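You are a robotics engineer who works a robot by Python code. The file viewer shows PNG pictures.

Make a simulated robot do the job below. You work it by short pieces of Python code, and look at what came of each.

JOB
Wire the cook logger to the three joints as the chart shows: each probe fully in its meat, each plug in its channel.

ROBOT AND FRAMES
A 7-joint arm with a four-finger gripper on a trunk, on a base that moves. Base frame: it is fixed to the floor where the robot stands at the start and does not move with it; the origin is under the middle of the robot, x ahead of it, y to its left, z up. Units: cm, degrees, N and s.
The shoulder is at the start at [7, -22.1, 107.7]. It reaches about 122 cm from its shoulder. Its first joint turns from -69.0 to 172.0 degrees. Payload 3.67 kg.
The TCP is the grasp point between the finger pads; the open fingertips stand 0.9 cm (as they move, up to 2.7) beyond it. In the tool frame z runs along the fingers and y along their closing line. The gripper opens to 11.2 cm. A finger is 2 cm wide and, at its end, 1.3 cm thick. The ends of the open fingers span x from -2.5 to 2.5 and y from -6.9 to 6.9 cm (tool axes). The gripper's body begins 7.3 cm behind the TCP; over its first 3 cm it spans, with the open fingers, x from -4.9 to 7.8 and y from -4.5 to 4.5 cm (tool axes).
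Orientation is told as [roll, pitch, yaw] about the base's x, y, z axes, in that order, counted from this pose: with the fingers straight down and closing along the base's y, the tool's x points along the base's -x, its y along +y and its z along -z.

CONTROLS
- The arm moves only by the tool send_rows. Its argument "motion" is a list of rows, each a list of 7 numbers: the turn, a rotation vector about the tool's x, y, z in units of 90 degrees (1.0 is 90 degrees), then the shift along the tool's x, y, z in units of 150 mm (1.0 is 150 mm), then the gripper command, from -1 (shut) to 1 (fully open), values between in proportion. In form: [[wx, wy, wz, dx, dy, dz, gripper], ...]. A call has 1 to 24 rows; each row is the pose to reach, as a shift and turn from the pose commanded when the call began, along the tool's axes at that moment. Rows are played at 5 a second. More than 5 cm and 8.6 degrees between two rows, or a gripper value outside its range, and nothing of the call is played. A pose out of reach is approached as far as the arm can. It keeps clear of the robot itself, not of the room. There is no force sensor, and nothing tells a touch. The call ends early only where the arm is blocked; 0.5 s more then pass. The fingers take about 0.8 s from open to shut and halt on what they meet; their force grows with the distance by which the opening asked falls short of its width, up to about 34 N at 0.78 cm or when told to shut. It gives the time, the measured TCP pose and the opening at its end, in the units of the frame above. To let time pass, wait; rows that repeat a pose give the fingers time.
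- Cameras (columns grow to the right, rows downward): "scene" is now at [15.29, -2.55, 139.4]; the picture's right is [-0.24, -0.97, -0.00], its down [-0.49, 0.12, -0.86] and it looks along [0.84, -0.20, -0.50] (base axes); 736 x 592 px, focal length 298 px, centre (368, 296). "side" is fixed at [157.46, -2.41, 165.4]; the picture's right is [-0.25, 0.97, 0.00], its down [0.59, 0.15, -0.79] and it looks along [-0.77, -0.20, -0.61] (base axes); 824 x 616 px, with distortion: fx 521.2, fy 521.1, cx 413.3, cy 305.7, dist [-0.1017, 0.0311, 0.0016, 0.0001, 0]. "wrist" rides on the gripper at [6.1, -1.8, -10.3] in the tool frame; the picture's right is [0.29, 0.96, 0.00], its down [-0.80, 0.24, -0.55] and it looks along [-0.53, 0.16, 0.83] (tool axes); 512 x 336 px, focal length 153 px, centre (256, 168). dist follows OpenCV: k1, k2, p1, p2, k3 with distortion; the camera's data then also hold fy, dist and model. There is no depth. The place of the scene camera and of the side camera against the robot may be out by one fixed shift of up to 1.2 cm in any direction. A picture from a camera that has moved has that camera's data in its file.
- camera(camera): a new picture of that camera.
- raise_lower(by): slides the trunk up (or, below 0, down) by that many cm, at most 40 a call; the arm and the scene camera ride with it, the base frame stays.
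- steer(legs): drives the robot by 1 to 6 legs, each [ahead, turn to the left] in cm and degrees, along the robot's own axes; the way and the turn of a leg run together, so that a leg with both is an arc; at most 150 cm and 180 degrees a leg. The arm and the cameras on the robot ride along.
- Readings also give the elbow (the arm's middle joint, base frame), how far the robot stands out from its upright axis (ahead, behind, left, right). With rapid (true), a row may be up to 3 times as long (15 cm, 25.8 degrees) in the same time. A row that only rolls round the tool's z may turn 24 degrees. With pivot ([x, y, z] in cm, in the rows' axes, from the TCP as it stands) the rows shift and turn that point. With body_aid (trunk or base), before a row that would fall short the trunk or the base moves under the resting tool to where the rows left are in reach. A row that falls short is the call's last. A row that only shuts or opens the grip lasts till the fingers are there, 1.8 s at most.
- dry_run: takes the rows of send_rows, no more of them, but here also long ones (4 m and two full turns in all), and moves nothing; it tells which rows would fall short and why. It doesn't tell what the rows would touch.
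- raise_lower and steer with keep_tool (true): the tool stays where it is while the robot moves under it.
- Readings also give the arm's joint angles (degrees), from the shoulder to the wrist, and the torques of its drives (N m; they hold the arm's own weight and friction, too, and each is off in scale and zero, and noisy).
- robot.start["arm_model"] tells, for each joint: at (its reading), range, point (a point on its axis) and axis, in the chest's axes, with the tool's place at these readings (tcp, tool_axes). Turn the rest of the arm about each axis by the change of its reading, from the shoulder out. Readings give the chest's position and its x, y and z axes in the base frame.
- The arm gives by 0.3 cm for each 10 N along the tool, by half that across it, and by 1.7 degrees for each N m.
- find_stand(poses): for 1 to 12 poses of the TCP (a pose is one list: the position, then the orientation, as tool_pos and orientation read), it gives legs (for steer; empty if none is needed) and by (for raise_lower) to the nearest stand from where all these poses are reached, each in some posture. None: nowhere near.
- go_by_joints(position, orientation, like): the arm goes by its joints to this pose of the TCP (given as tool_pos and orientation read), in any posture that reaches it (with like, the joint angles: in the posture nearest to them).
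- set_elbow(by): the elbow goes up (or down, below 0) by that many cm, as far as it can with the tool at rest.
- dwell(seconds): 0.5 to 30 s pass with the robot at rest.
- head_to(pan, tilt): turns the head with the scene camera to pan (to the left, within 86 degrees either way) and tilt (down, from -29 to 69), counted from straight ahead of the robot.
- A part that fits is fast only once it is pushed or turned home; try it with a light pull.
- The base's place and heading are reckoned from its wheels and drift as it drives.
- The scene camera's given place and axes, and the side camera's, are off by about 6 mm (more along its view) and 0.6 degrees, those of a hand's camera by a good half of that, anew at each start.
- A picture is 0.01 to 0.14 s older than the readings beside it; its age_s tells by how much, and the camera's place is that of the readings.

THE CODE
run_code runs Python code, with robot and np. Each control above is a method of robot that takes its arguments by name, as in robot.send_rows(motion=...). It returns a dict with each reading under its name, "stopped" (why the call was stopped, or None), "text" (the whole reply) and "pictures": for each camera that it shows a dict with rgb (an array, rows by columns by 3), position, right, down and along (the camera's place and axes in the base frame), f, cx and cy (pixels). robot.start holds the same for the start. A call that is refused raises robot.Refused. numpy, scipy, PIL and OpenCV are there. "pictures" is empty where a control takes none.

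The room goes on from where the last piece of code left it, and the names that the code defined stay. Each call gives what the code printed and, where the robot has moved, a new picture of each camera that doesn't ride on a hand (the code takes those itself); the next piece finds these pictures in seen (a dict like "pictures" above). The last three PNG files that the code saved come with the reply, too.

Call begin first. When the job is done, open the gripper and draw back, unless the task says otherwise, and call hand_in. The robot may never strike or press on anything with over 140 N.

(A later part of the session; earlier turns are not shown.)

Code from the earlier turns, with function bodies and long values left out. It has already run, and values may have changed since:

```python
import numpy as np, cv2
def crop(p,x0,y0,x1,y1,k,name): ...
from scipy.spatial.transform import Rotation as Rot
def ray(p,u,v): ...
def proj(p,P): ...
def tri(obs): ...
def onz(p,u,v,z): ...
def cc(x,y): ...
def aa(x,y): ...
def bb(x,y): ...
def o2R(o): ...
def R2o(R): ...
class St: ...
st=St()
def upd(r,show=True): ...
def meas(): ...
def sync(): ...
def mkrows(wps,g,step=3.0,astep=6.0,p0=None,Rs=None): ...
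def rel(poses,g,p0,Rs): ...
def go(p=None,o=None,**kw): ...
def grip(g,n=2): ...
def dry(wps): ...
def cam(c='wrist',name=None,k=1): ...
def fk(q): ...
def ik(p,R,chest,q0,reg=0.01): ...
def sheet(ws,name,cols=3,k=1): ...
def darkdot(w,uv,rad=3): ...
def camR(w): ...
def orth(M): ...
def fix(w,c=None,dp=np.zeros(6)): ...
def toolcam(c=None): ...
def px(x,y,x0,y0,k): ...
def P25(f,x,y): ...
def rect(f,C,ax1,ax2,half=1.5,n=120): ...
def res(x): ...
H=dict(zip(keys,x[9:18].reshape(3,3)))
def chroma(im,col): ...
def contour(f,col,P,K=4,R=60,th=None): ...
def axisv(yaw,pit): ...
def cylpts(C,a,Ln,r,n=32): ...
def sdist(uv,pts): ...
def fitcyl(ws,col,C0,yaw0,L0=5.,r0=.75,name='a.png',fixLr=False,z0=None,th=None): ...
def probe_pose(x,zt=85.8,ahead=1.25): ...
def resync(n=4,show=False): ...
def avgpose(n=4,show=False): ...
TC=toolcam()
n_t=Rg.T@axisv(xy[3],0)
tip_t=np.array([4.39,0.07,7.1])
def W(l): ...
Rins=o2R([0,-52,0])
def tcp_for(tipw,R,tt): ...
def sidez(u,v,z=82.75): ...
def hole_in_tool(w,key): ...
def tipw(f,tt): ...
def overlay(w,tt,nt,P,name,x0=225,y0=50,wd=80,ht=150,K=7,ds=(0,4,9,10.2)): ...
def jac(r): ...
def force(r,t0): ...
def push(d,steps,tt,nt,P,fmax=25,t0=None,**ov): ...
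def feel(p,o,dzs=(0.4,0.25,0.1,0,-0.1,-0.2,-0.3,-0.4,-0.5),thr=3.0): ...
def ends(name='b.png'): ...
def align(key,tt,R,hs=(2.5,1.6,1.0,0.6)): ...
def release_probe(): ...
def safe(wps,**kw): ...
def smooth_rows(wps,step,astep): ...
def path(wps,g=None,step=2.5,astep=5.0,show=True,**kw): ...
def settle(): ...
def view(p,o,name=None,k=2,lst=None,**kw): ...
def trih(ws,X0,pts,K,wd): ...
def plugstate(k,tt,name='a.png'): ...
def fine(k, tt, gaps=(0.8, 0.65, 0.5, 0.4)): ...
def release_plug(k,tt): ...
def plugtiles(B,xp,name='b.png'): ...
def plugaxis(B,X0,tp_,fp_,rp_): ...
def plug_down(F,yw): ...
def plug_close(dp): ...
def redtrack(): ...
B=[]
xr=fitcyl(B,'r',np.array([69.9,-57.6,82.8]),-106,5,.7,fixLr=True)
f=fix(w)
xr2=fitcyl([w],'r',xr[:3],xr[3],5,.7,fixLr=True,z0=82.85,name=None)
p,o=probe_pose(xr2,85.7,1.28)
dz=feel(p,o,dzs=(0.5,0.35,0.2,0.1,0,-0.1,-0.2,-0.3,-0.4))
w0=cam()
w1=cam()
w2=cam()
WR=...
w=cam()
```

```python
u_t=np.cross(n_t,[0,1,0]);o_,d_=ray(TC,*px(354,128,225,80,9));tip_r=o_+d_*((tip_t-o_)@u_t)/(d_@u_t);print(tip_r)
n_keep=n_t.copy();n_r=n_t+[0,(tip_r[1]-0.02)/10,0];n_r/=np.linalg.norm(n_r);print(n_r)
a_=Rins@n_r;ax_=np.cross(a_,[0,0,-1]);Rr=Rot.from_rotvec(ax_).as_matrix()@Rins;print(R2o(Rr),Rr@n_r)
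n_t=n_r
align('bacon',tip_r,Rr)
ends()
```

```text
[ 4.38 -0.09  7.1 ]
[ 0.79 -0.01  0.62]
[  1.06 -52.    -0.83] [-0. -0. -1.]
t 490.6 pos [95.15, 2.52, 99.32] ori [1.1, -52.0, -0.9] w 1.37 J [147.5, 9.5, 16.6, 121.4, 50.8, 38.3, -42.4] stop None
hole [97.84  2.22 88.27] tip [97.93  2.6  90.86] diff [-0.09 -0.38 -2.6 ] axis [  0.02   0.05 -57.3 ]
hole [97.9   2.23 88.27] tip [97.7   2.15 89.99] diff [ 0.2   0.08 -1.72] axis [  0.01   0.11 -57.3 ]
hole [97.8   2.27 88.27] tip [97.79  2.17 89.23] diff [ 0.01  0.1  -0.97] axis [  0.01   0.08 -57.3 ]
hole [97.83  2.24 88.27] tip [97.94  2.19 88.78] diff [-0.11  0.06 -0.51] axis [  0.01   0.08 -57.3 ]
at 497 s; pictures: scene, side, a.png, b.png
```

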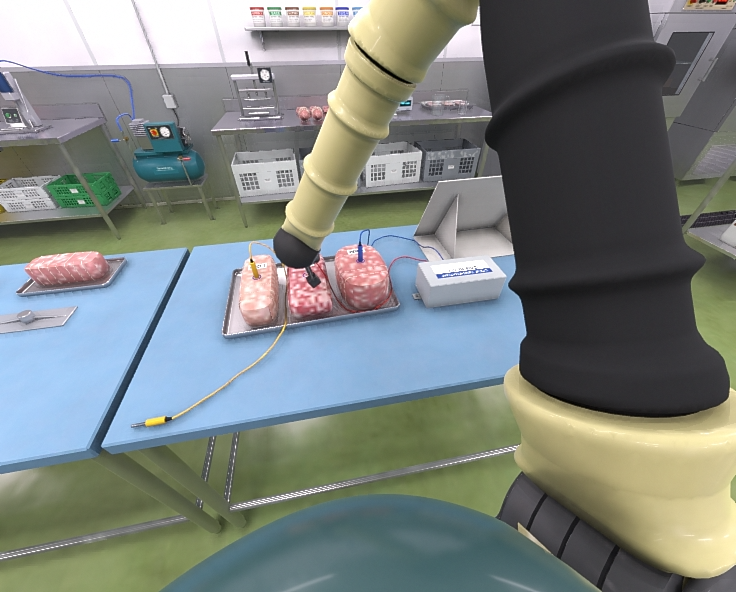

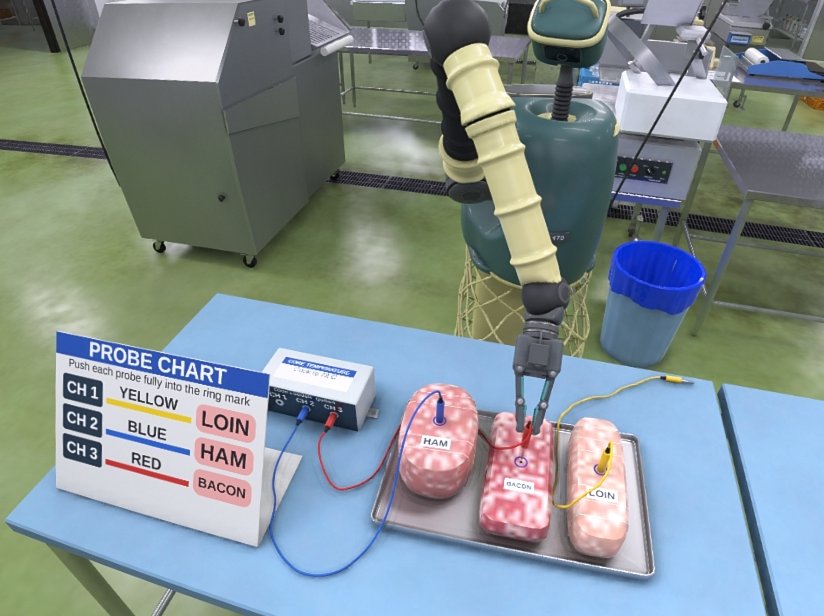

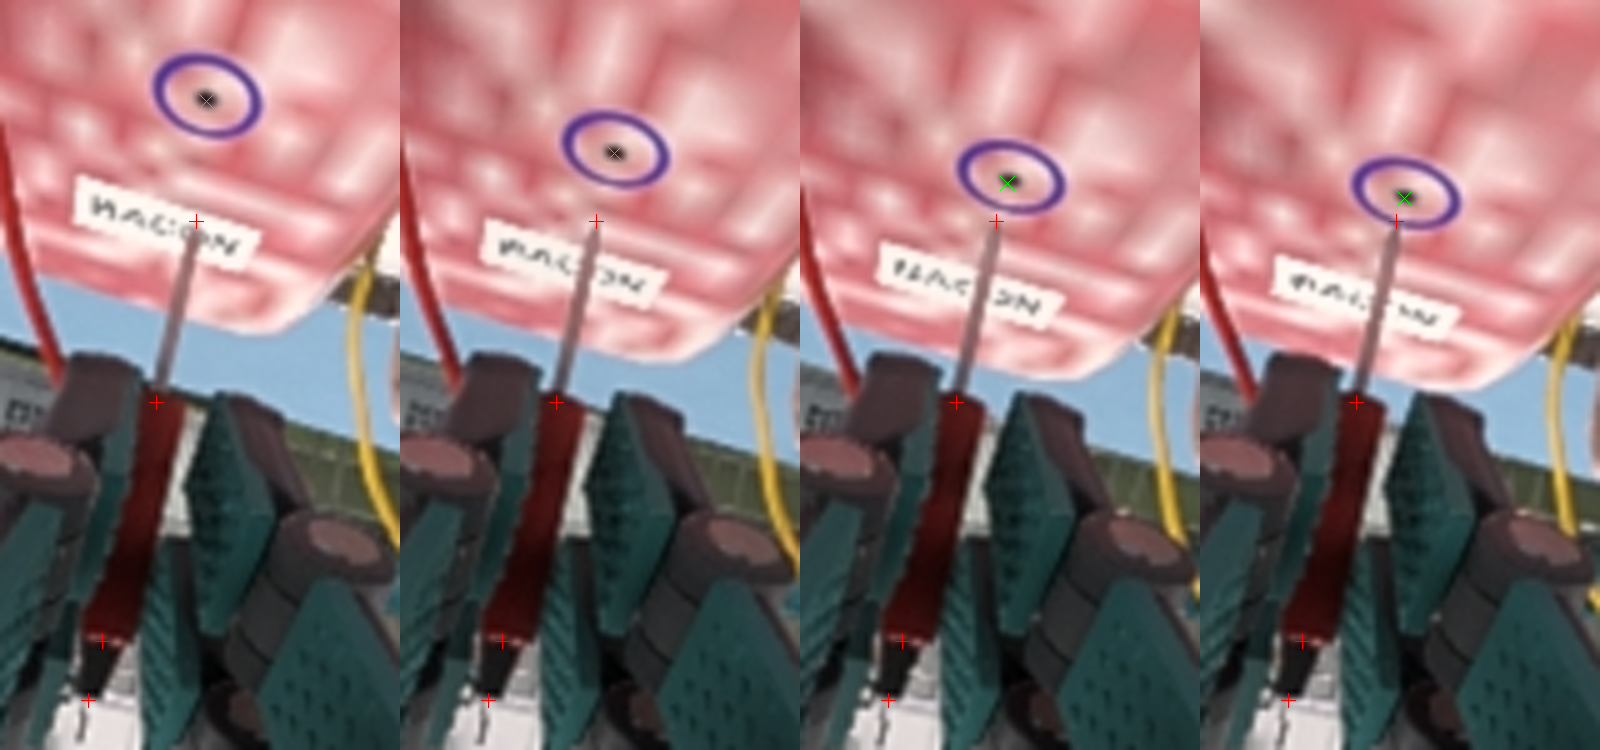

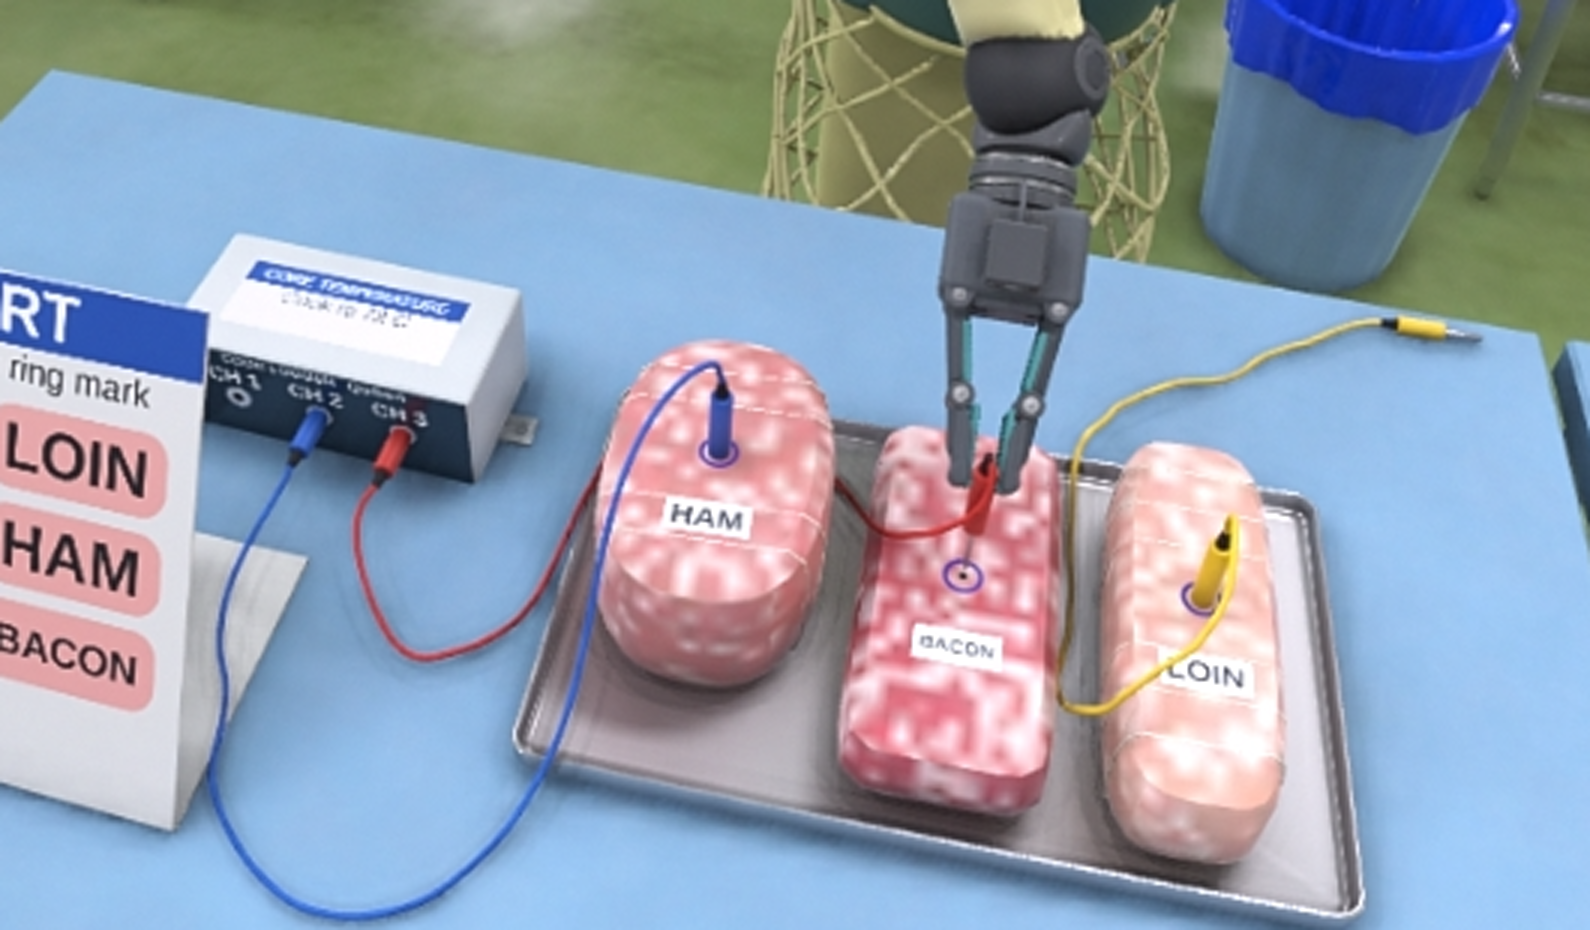

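```python
push([0,0,-1],[0.25,0.3,0.35,0.4,0.6,0.6,0.6,0.6,0.5,0.3],tip_r,n_t,H['bacon'],fmax=12)
```

```text
depth -0.52 tip-hole [-0.02  0.07  0.52] lag [0.01 0.28 0.17] F [-0. -0. -0.] w 1.37
depth -0.15 tip-hole [-0.14  0.11  0.15] lag [-0.11  0.31  0.1 ] F [-1.2  0.1  0.3] w 1.37
depth 0.21 tip-hole [-0.04  0.08 -0.21] lag [-0.03  0.32  0.09] F [-0.7 -2.6  3.3] w 1.37
depth 0.79 tip-hole [-0.12 -0.07 -0.79] lag [-0.07  0.18 -0.08] F [ 0.8 -2.5 -1.8] w 1.37
depth 1.17 tip-hole [-0.08 -0.03 -1.17] lag [-0.05  0.19  0.13] F [ 2.7 -0.7 -0.8] w 1.37
depth 1.62 tip-hole [-0.05 -0.03 -1.62] lag [-0.07  0.24  0.27] F [-0.  -3.2  3.1] w 1.37
depth 2.26 tip-hole [-0.03  0.01 -2.26] lag [-0.03  0.26  0.23] F [ 2.2 -0.8  1.4] w 1.37
depth 2.87 tip-hole [-0.06  0.   -2.87] lag [-0.07  0.23  0.21] F [ 2.5 -2.4  3.3] w 1.37
depth 3.40 tip-hole [ 0.03  0.   -3.4 ] lag [0.01 0.25 0.18] F [ 3.2 -2.   3.1] w 1.37
depth 3.66 tip-hole [-0.09 -0.05 -3.66] lag [-0.1   0.2   0.22] F [ 2.6 -3.1  3.1] w 1.37
at 512 s; pictures: scene, side, a.png
```

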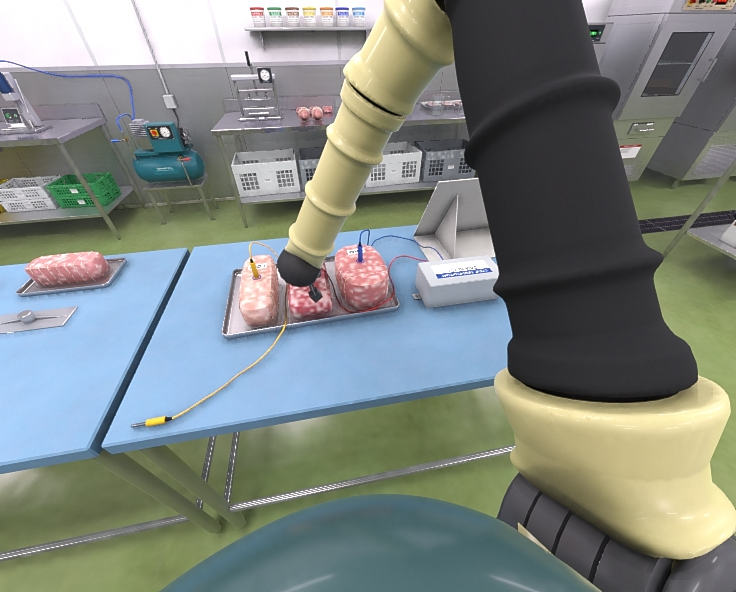

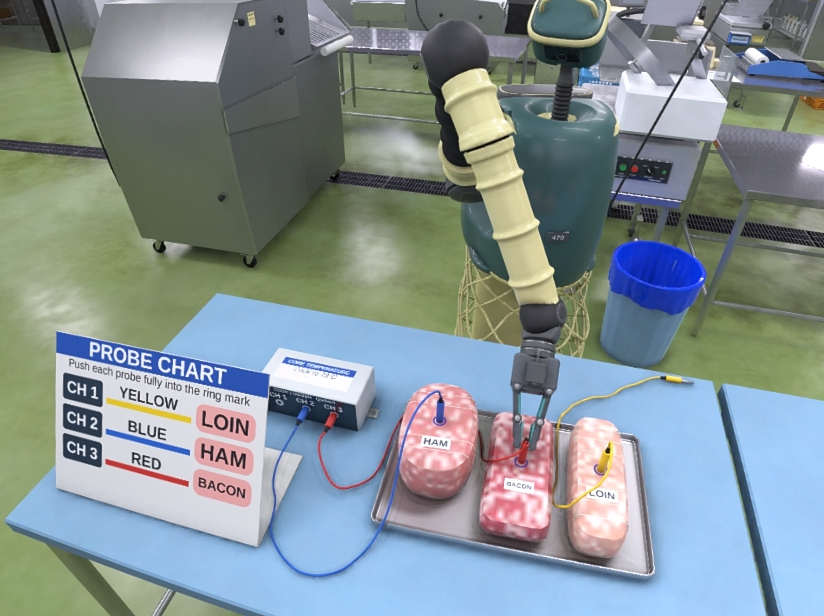

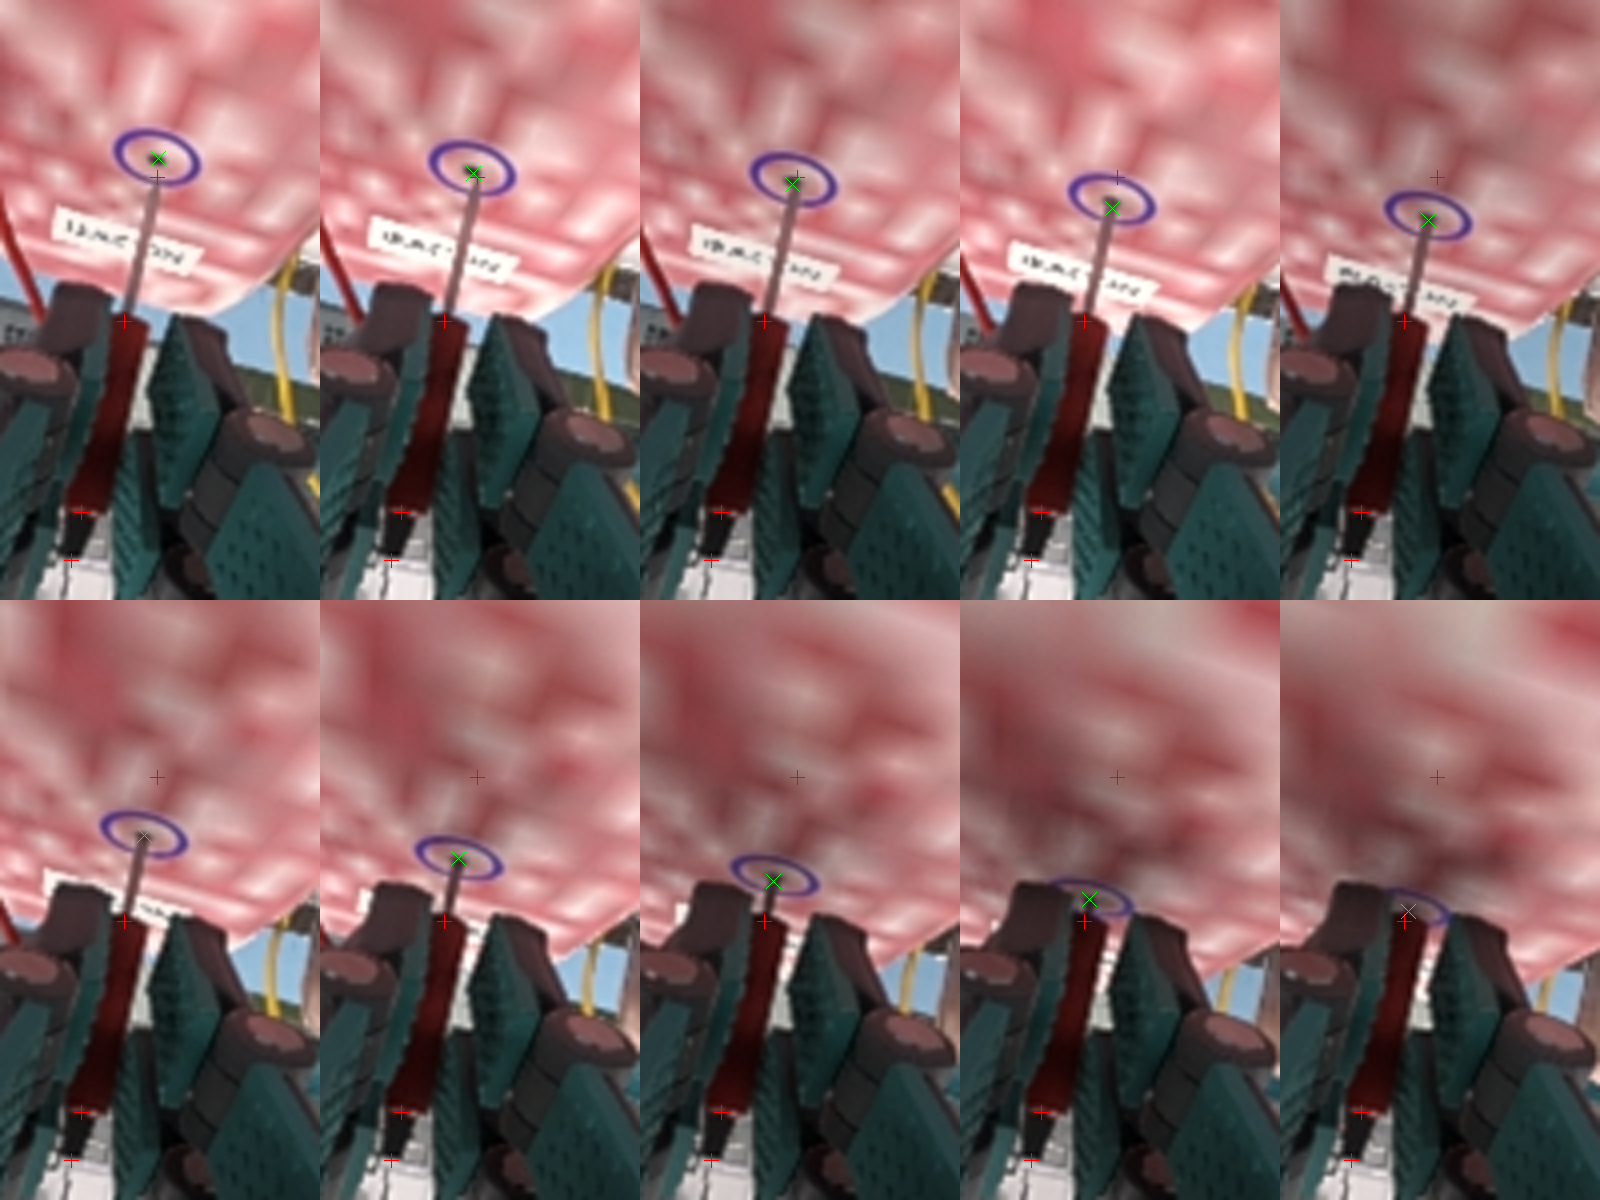

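```python
push([0,0,-1],[0.25,0.2,0.2,0.15,0.15],tip_r,n_t,H['bacon'],fmax=15,t0=st.t0)
```

```text
depth 3.85 tip-hole [ 0.01 -0.07 -3.85] lag [-0.    0.16  0.28] F [ 5.6 -0.6  1.4] w 1.37
depth 4.06 tip-hole [-0.12  0.06 -4.06] lag [-0.13  0.31  0.28] F [ 5.3 -1.9  1.8] w 1.37
depth 4.07 tip-hole [-0.08  0.03 -4.07] lag [-0.13  0.26  0.45] F [ 4.6 -0.9  7.4] w 1.37
depth 4.12 tip-hole [-0.    0.   -4.12] lag [-0.11  0.25  0.53] F [ 5.3 -3.6 11.5] w 1.37
depth 4.05 tip-hole [ 0.1   0.04 -4.05] lag [-0.02  0.27  0.74] F [ 4.4 -1.9 14.4] w 1.37
at 518 s; pictures: scene, side, a.png
```

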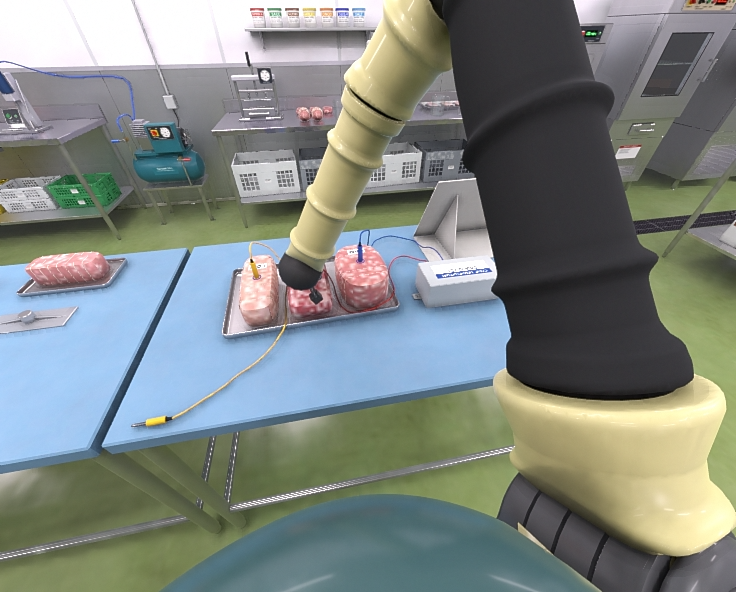

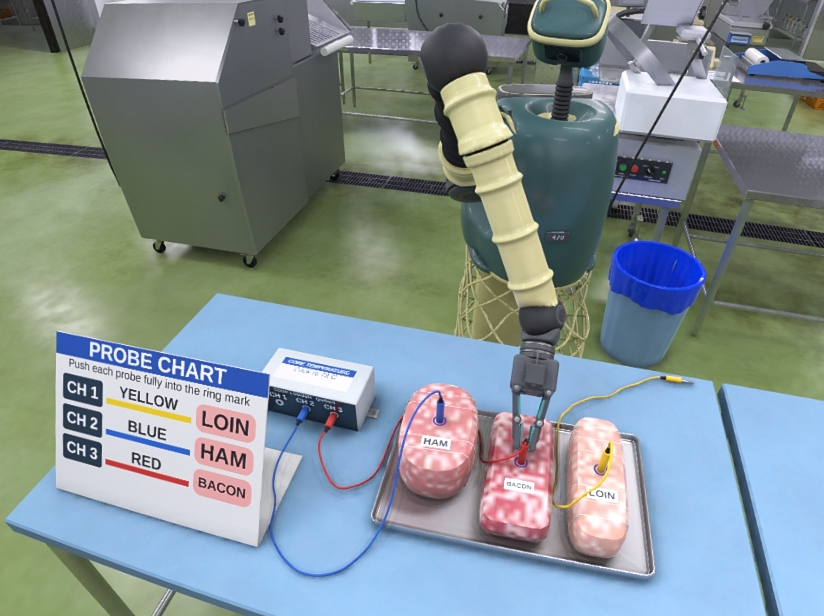

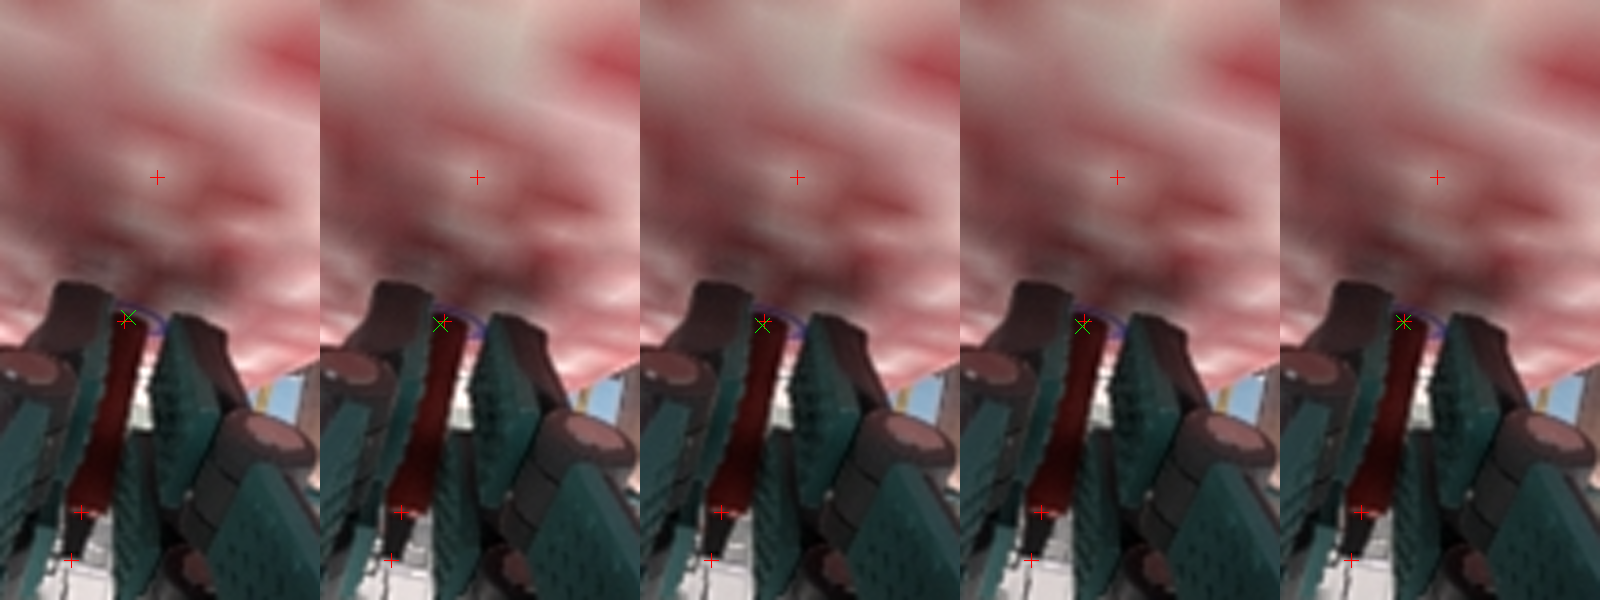

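```python
release_probe();settle();sync()
ends('a.png')
WY=W([[82,8,106,0,-30,0],[74,24,103,0,0,-45],[65,33,94,0,0,-90],[63,33,85,0,0,-90]]);print(dry(WY))
```

```text
t 518.8 pos [94.91, 2.3, 91.98] ori [1.0, -52.5, -0.8] w 1.37 J [139.4, 11.0, 17.6, 121.7, 42.2, 45.1, -35.7] stop None
[ 7.1  -0.68  0.43]
t 520.5 pos [94.91, 2.28, 91.89] ori [1.2, -51.9, -1.0] w 2.28 J [139.5, 11.0, 17.6, 121.7, 42.7, 44.4, -35.9] stop None
t 521.5 pos [94.93, 2.25, 91.86] ori [1.3, -51.9, -1.0] w 3.68 J [139.5, 11.1, 17.6, 121.6, 42.6, 44.4, -35.9] stop None
t 522.9 pos [90.79, 2.22, 93.26] ori [1.3, -51.9, -1.0] w 3.68 J [142.6, 10.7, 18.5, 126.7, 43.4, 46.4, -34.3] stop None
t 524.4 pos [87.01, 2.31, 99.58] ori [1.3, -51.9, -1.0] w 3.68 J [151.5, 9.7, 19.8, 131.3, 50.4, 43.9, -37.5] stop None
every row is in reach
at 525 s; pictures: scene, side, b.png, a.png
```

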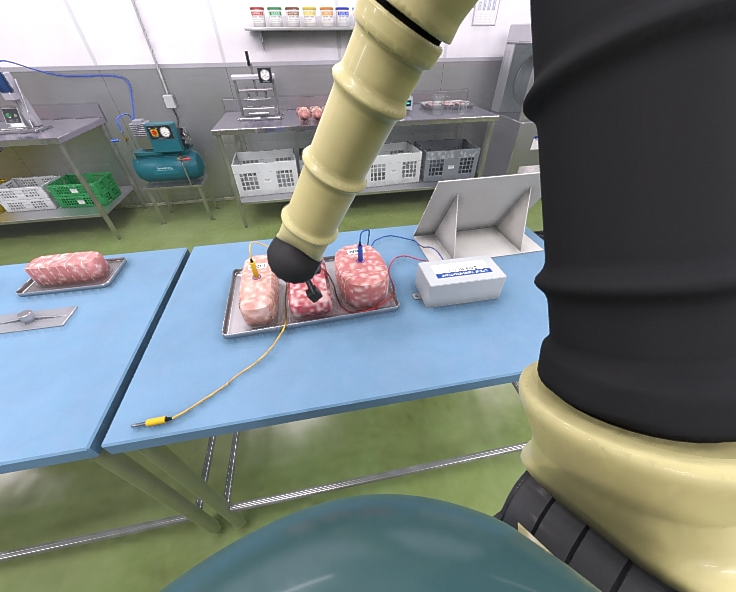

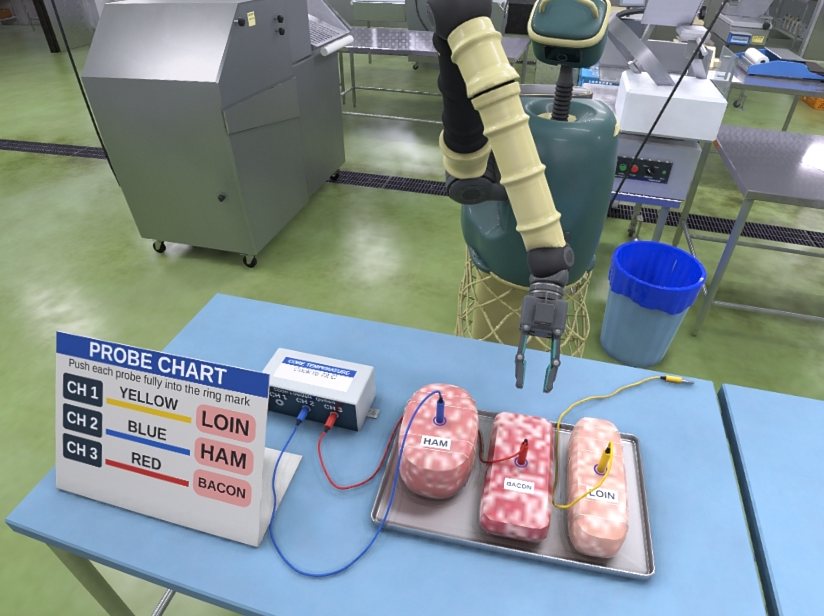

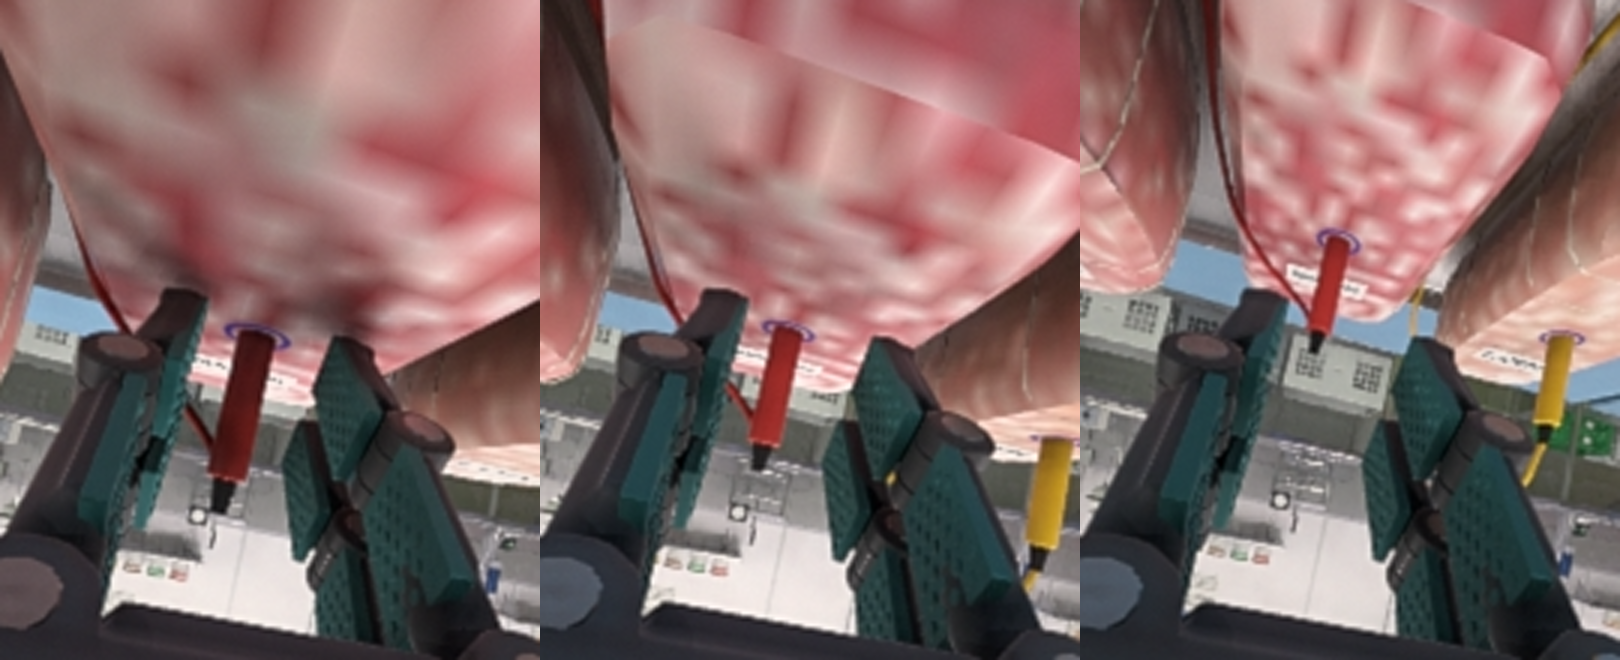

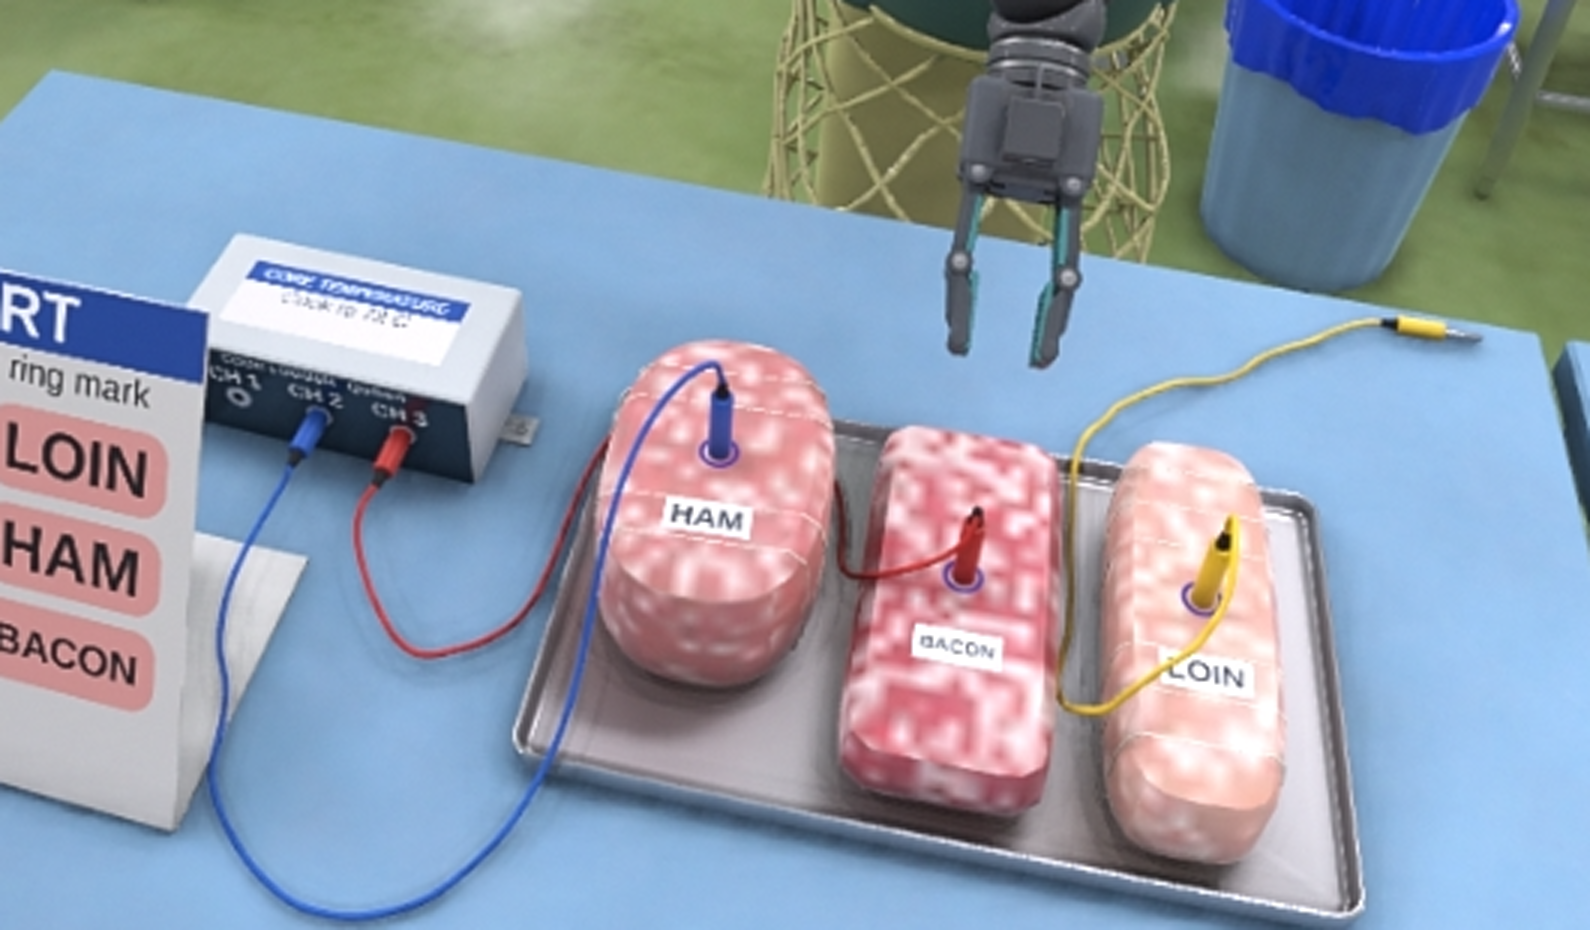

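```python
Rch=np.array(st.r['chest axes']).T;ch=np.array(st.r['chest position']);print(ch)
def ikw(p,o,q0):
    return ik(Rch.T@(np.array(p)-ch),Rch.T@o2R(o),np.zeros(3),np.array(q0,float))
for q0 in ([145,-15,35,110,0,-35,160],[145,-20,20,110,20,-35,140],[145,10,45,110,140,40,-10]):
    q,e=ikw([63,33,85],[0,0,-90],q0);print(q.round(),round(e,2),ch+Rch@fk(q)[2][3])
carry=[[66,31,100,0,0,-90],[82,22,122,0,0,-70],[100,5,128,0,0,-40],[106,-18,120,0,0,0],[104,-30,106,0,0,0],[100.6,-36,95,0,0,0],[100.6,-46.7,92,0,0,0],[100.6,-46.7,88,0,0,0],[96.5,-46.7,88,0,0,0]]
print(dry(WY+W(carry)))
```

```text
[ 14.42  -0.04 109.9 ]
[143. -20.  36. 109. -16. -31. 159.] 0.0 [ 52.03   7.63 146.55]
[143. -20.  36. 109. -16. -31. 159.] 0.0 [ 52.03   7.63 146.55]
[135. -11.  44. 109. 140.  37.  -2.] 0.0 [ 59.82   2.14 143.95]
every row is in reach
at 525 s; pictures: scene, side
```

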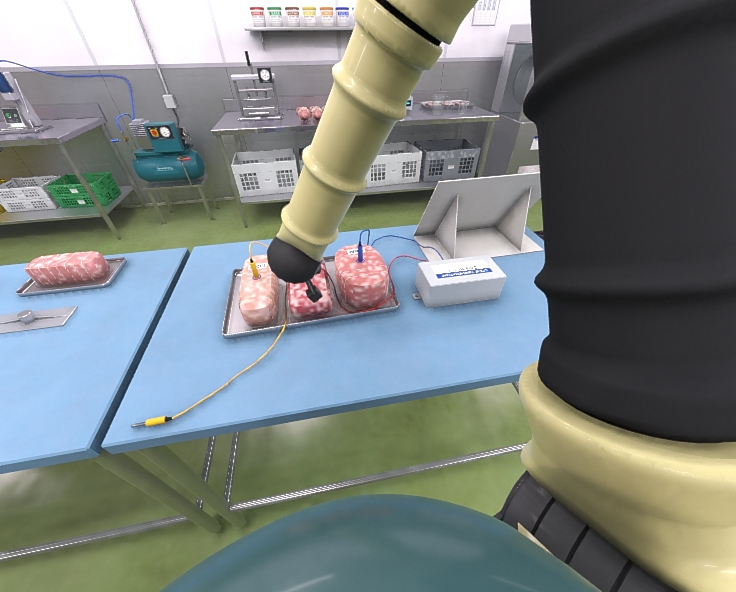

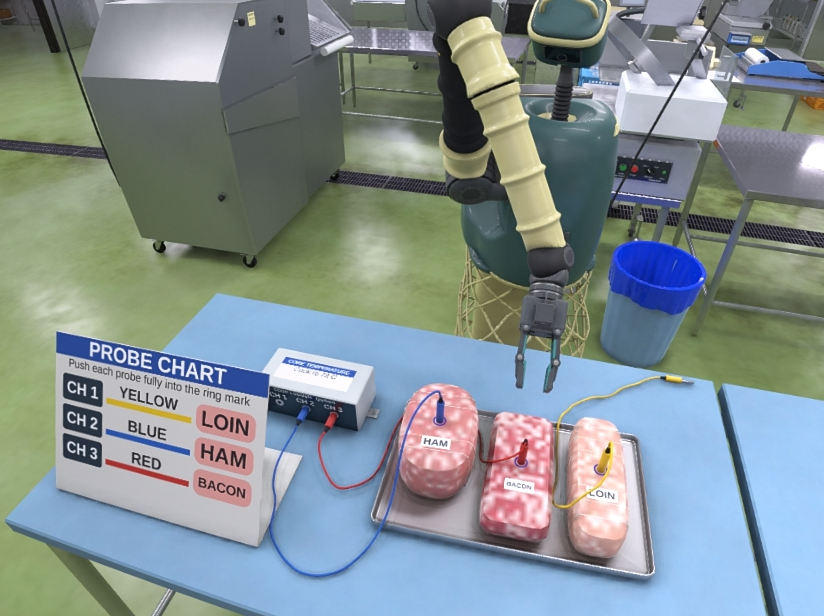

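```python
safe(W([[80,10,108,0,-30,0],[70,26,110,0,0,-45]]),g=0.0)
r=upd(robot.go_by_joints(position=[67,30,106],orientation=[0,0,-70],like=[158,-17,30,103,-10,-52,135]));settle();sync();print(st.r['elbow'])
print(dry(W([[64,33,94,0,0,-90],[63,33,85,0,0,-90]]+carry)))
B=[]
view([64,33,93],[0,0,-85],'a.png',2,lst=B)
```

```text
t 529.2 pos [69.76, 26.06, 109.78] ori [-0.2, -0.1, -45.1] w 5.57 J [144.6, 9.3, 52.9, 105.4, 142.8, 63.5, -56.2] stop None
t 535.0 pos [66.93, 29.94, 105.97] ori [0.2, 0.3, -69.8] w 5.57 J [156.5, -9.0, 38.0, 105.7, -9.5, -50.5, 129.2] stop None
[46.22, -3.47, 155.53]
every row is in reach
t 537.6 pos [63.99, 33.04, 92.94] ori [0.1, 0.2, -84.9] w 5.57 J [146.4, -13.6, 40.5, 108.2, -19.5, -39.2, 156.1] stop None
at 538 s; pictures: scene, side, a.png
```

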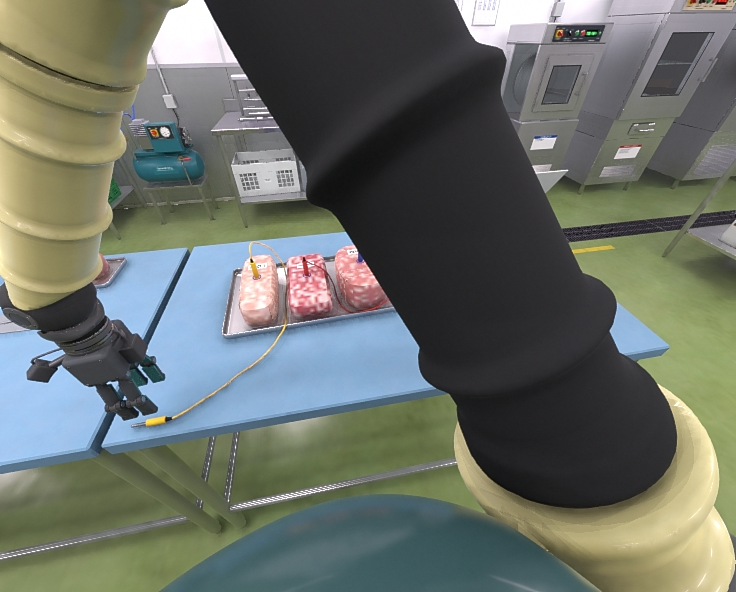

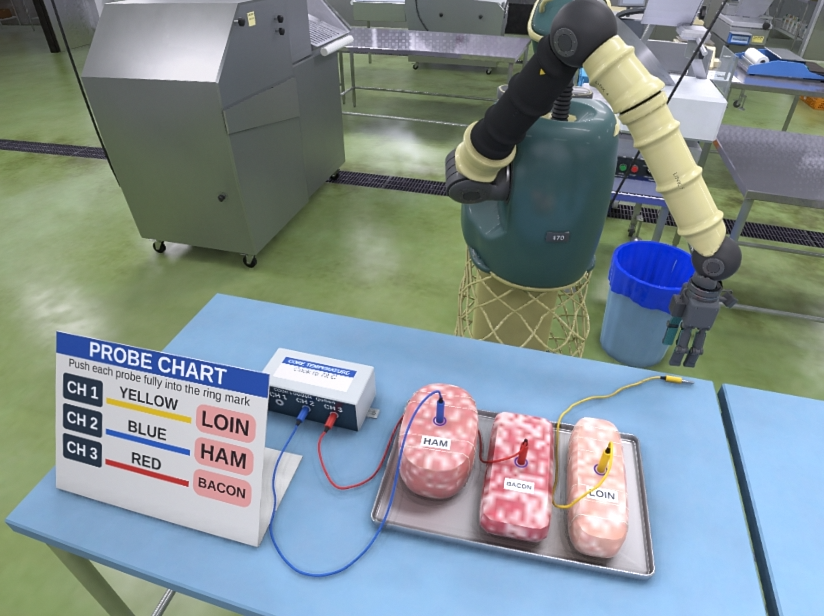

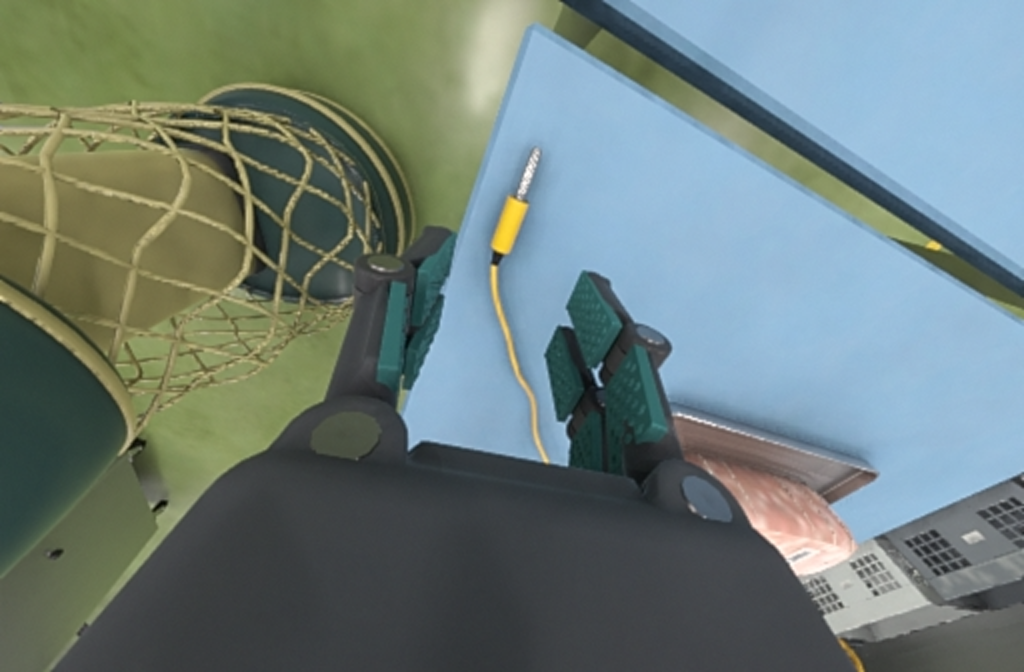

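```python
c0=onz(fix(B[0]),*px(510,225,0,0,2),82.85);print(c0)
view([c0[0]+1,c0[1]+2,88.5],[0,-8,-80],lst=B)
view([c0[0],c0[1]-2.5,88],[0,14,-88],lst=B)
view([c0[0],c0[1]-1.5,87],[0,0,-90],lst=B)
xp=fitcyl(B,'y',c0,88,3.4,.7)
X0=plugtiles(B,xp)
```

```text
[63.56 34.67 82.85]
t 539.5 pos [64.61, 36.69, 88.57] ori [0.1, -7.8, -80.4] w 5.57 J [136.0, -15.6, 44.9, 99.8, -34.7, -50.0, 165.0] stop None
t 541.8 pos [63.52, 32.39, 88.07] ori [0.1, 14.1, -88.1] w 5.57 J [141.3, -8.6, 39.4, 115.8, -26.6, -19.4, 162.5] stop None
t 543.9 pos [63.68, 33.45, 87.13] ori [0.0, 0.1, -90.1] w 5.57 J [140.2, -14.6, 40.4, 108.3, -27.4, -35.3, 168.1] stop None
cyl C [63.42 34.62 83.16] yaw,pit [91.37  9.18] L,r [3.3  0.66] rms [0.3, 0.45, 0.18, 0.37]
at 544 s; pictures: scene, side, a.png, b.png
```

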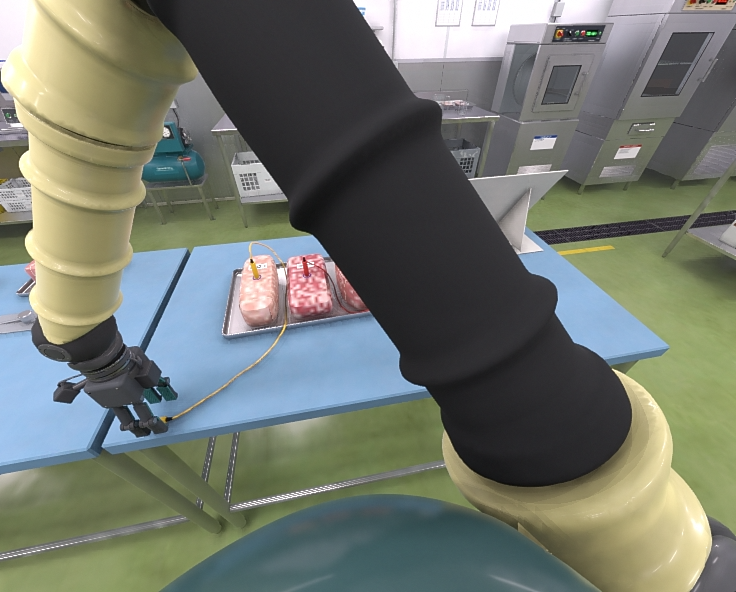

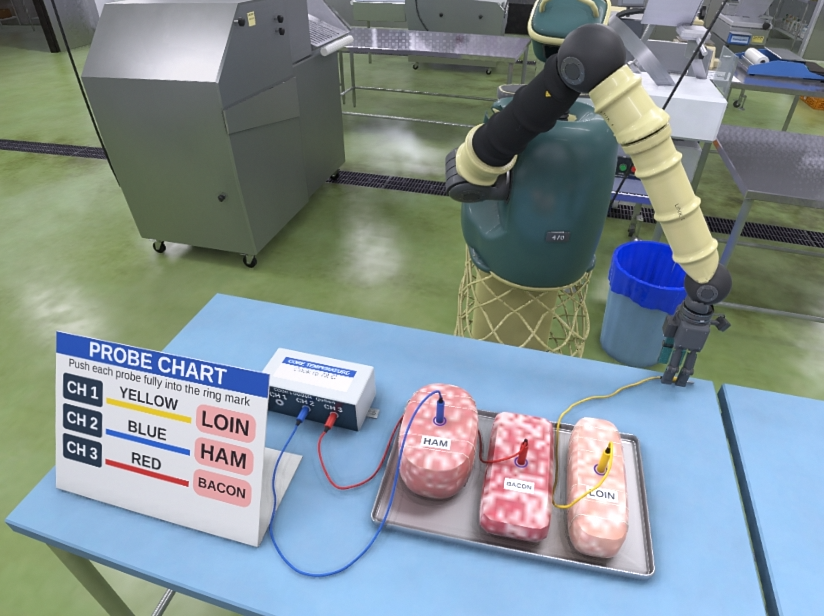

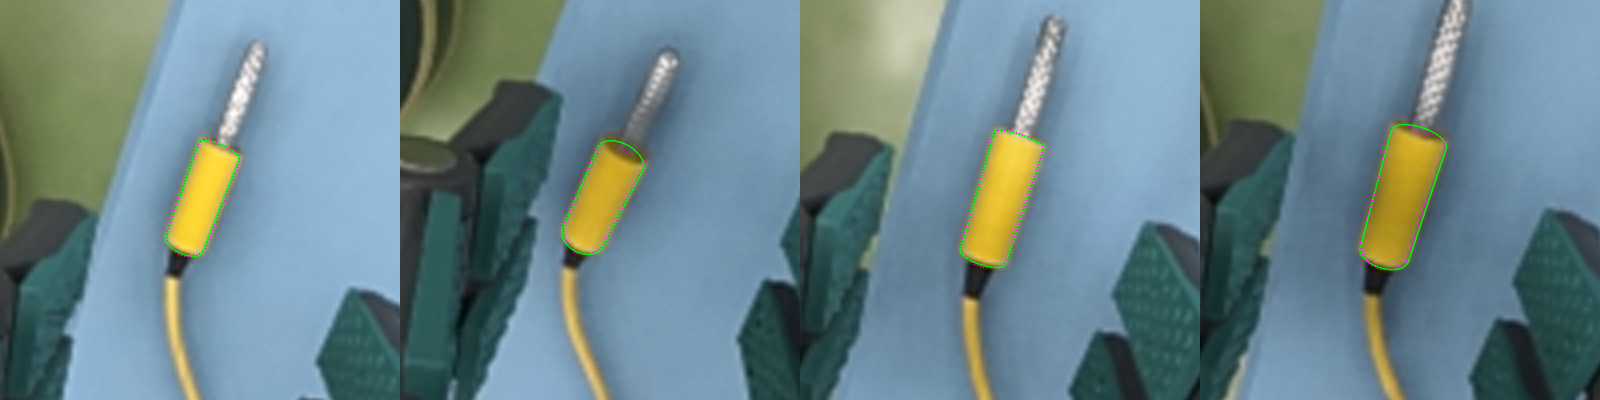

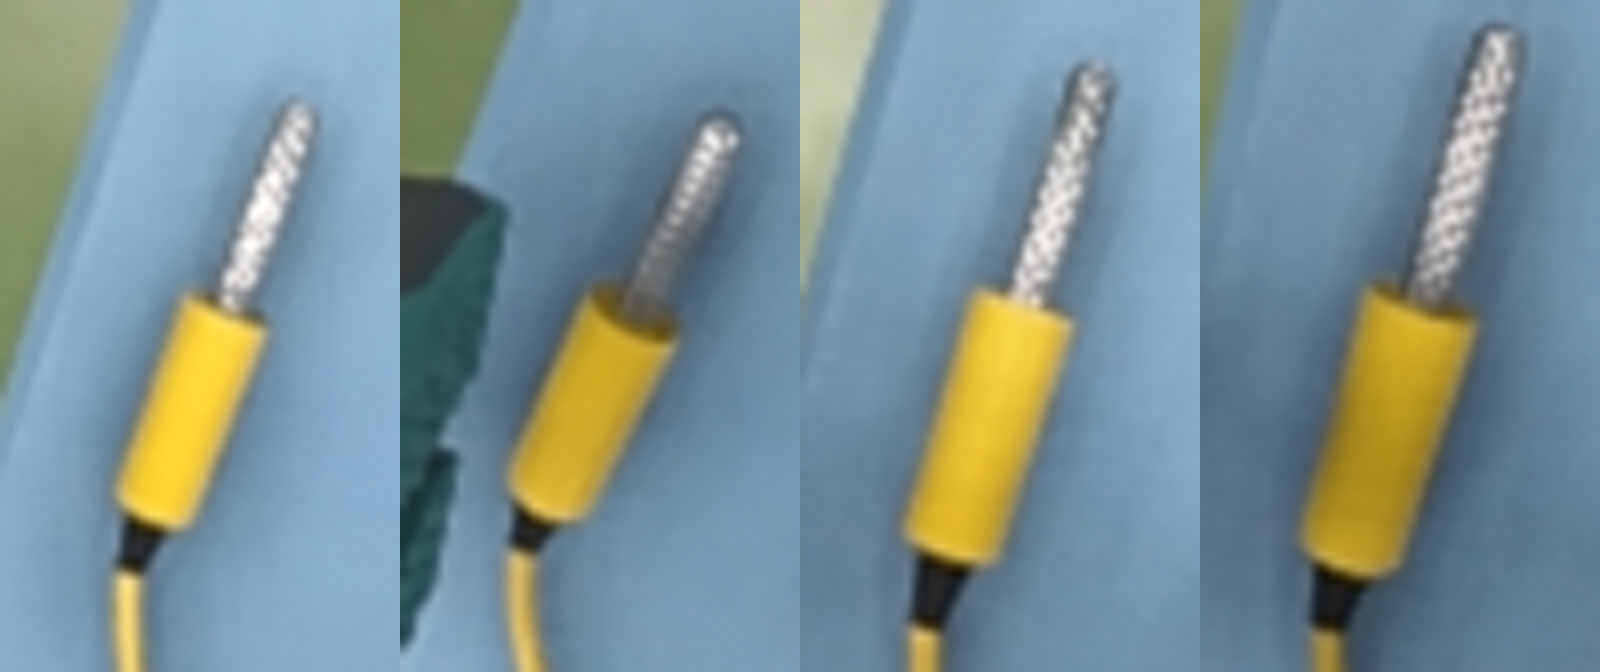

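```python
Fy,yw=plugaxis(B,X0,[(298,117),(718,135),(1093,82),(1501,48)],[(225,308),(634,313),(1024,305),(1423,302)],[(130,571),(523,547),(926,626),(1327,627)])
print(Fy,yw)
p,o=plug_down(Fy,yw)
```

```text
(array([63.4 , 39.05, 83.1 ]), array([0.04, 0.02, 0.03, 0.01]))
(array([63.43, 36.32, 82.96]), array([0.03, 0.02, 0.02, 0.03]))
(array([63.48, 31.8 , 82.98]), array([0.03, 0.01, 0.01, 0.04]))
2.732260829063809 4.519231391582077
90.61036934686364 0.9565994844726415
[63.43 36.32 83.01] 90.61036934686364
t 545.1 pos [63.48, 33.21, 86.69] ori [-0.1, 0.1, -89.7] w 3.06 J [140.0, -14.8, 40.2, 108.6, -27.6, -34.7, 167.7] stop None
t 546.5 pos [63.53, 33.27, 85.39] ori [0.5, 0.0, -89.1] w 3.06 J [139.1, -15.1, 40.2, 108.6, -29.8, -34.0, 169.3] stop None
0.5 [0.09 0.03 0.01] [0. 0. 0.]
0.35 [-0.1   0.07  0.11] [0. 0. 0.]
0.2 [ 0.08 -0.13 -0.05] [-1.1 -0.2  0.3]
0.1 [ 0.09 -0.01  0.04] [-0.8 -0.4  0.7]
0 [-0.08 -0.01  0.03] [ 0.3 -0.2  0. ]
-0.1 [-0.07 -0.01  0.13] [-1.  -0.6  3.6]
-0.1
[63.34 33.32 84.71] [  0.34   0.02 -89.12] front [2.99 0.12 1.69]
at 554 s; pictures: scene, side, a.png
```

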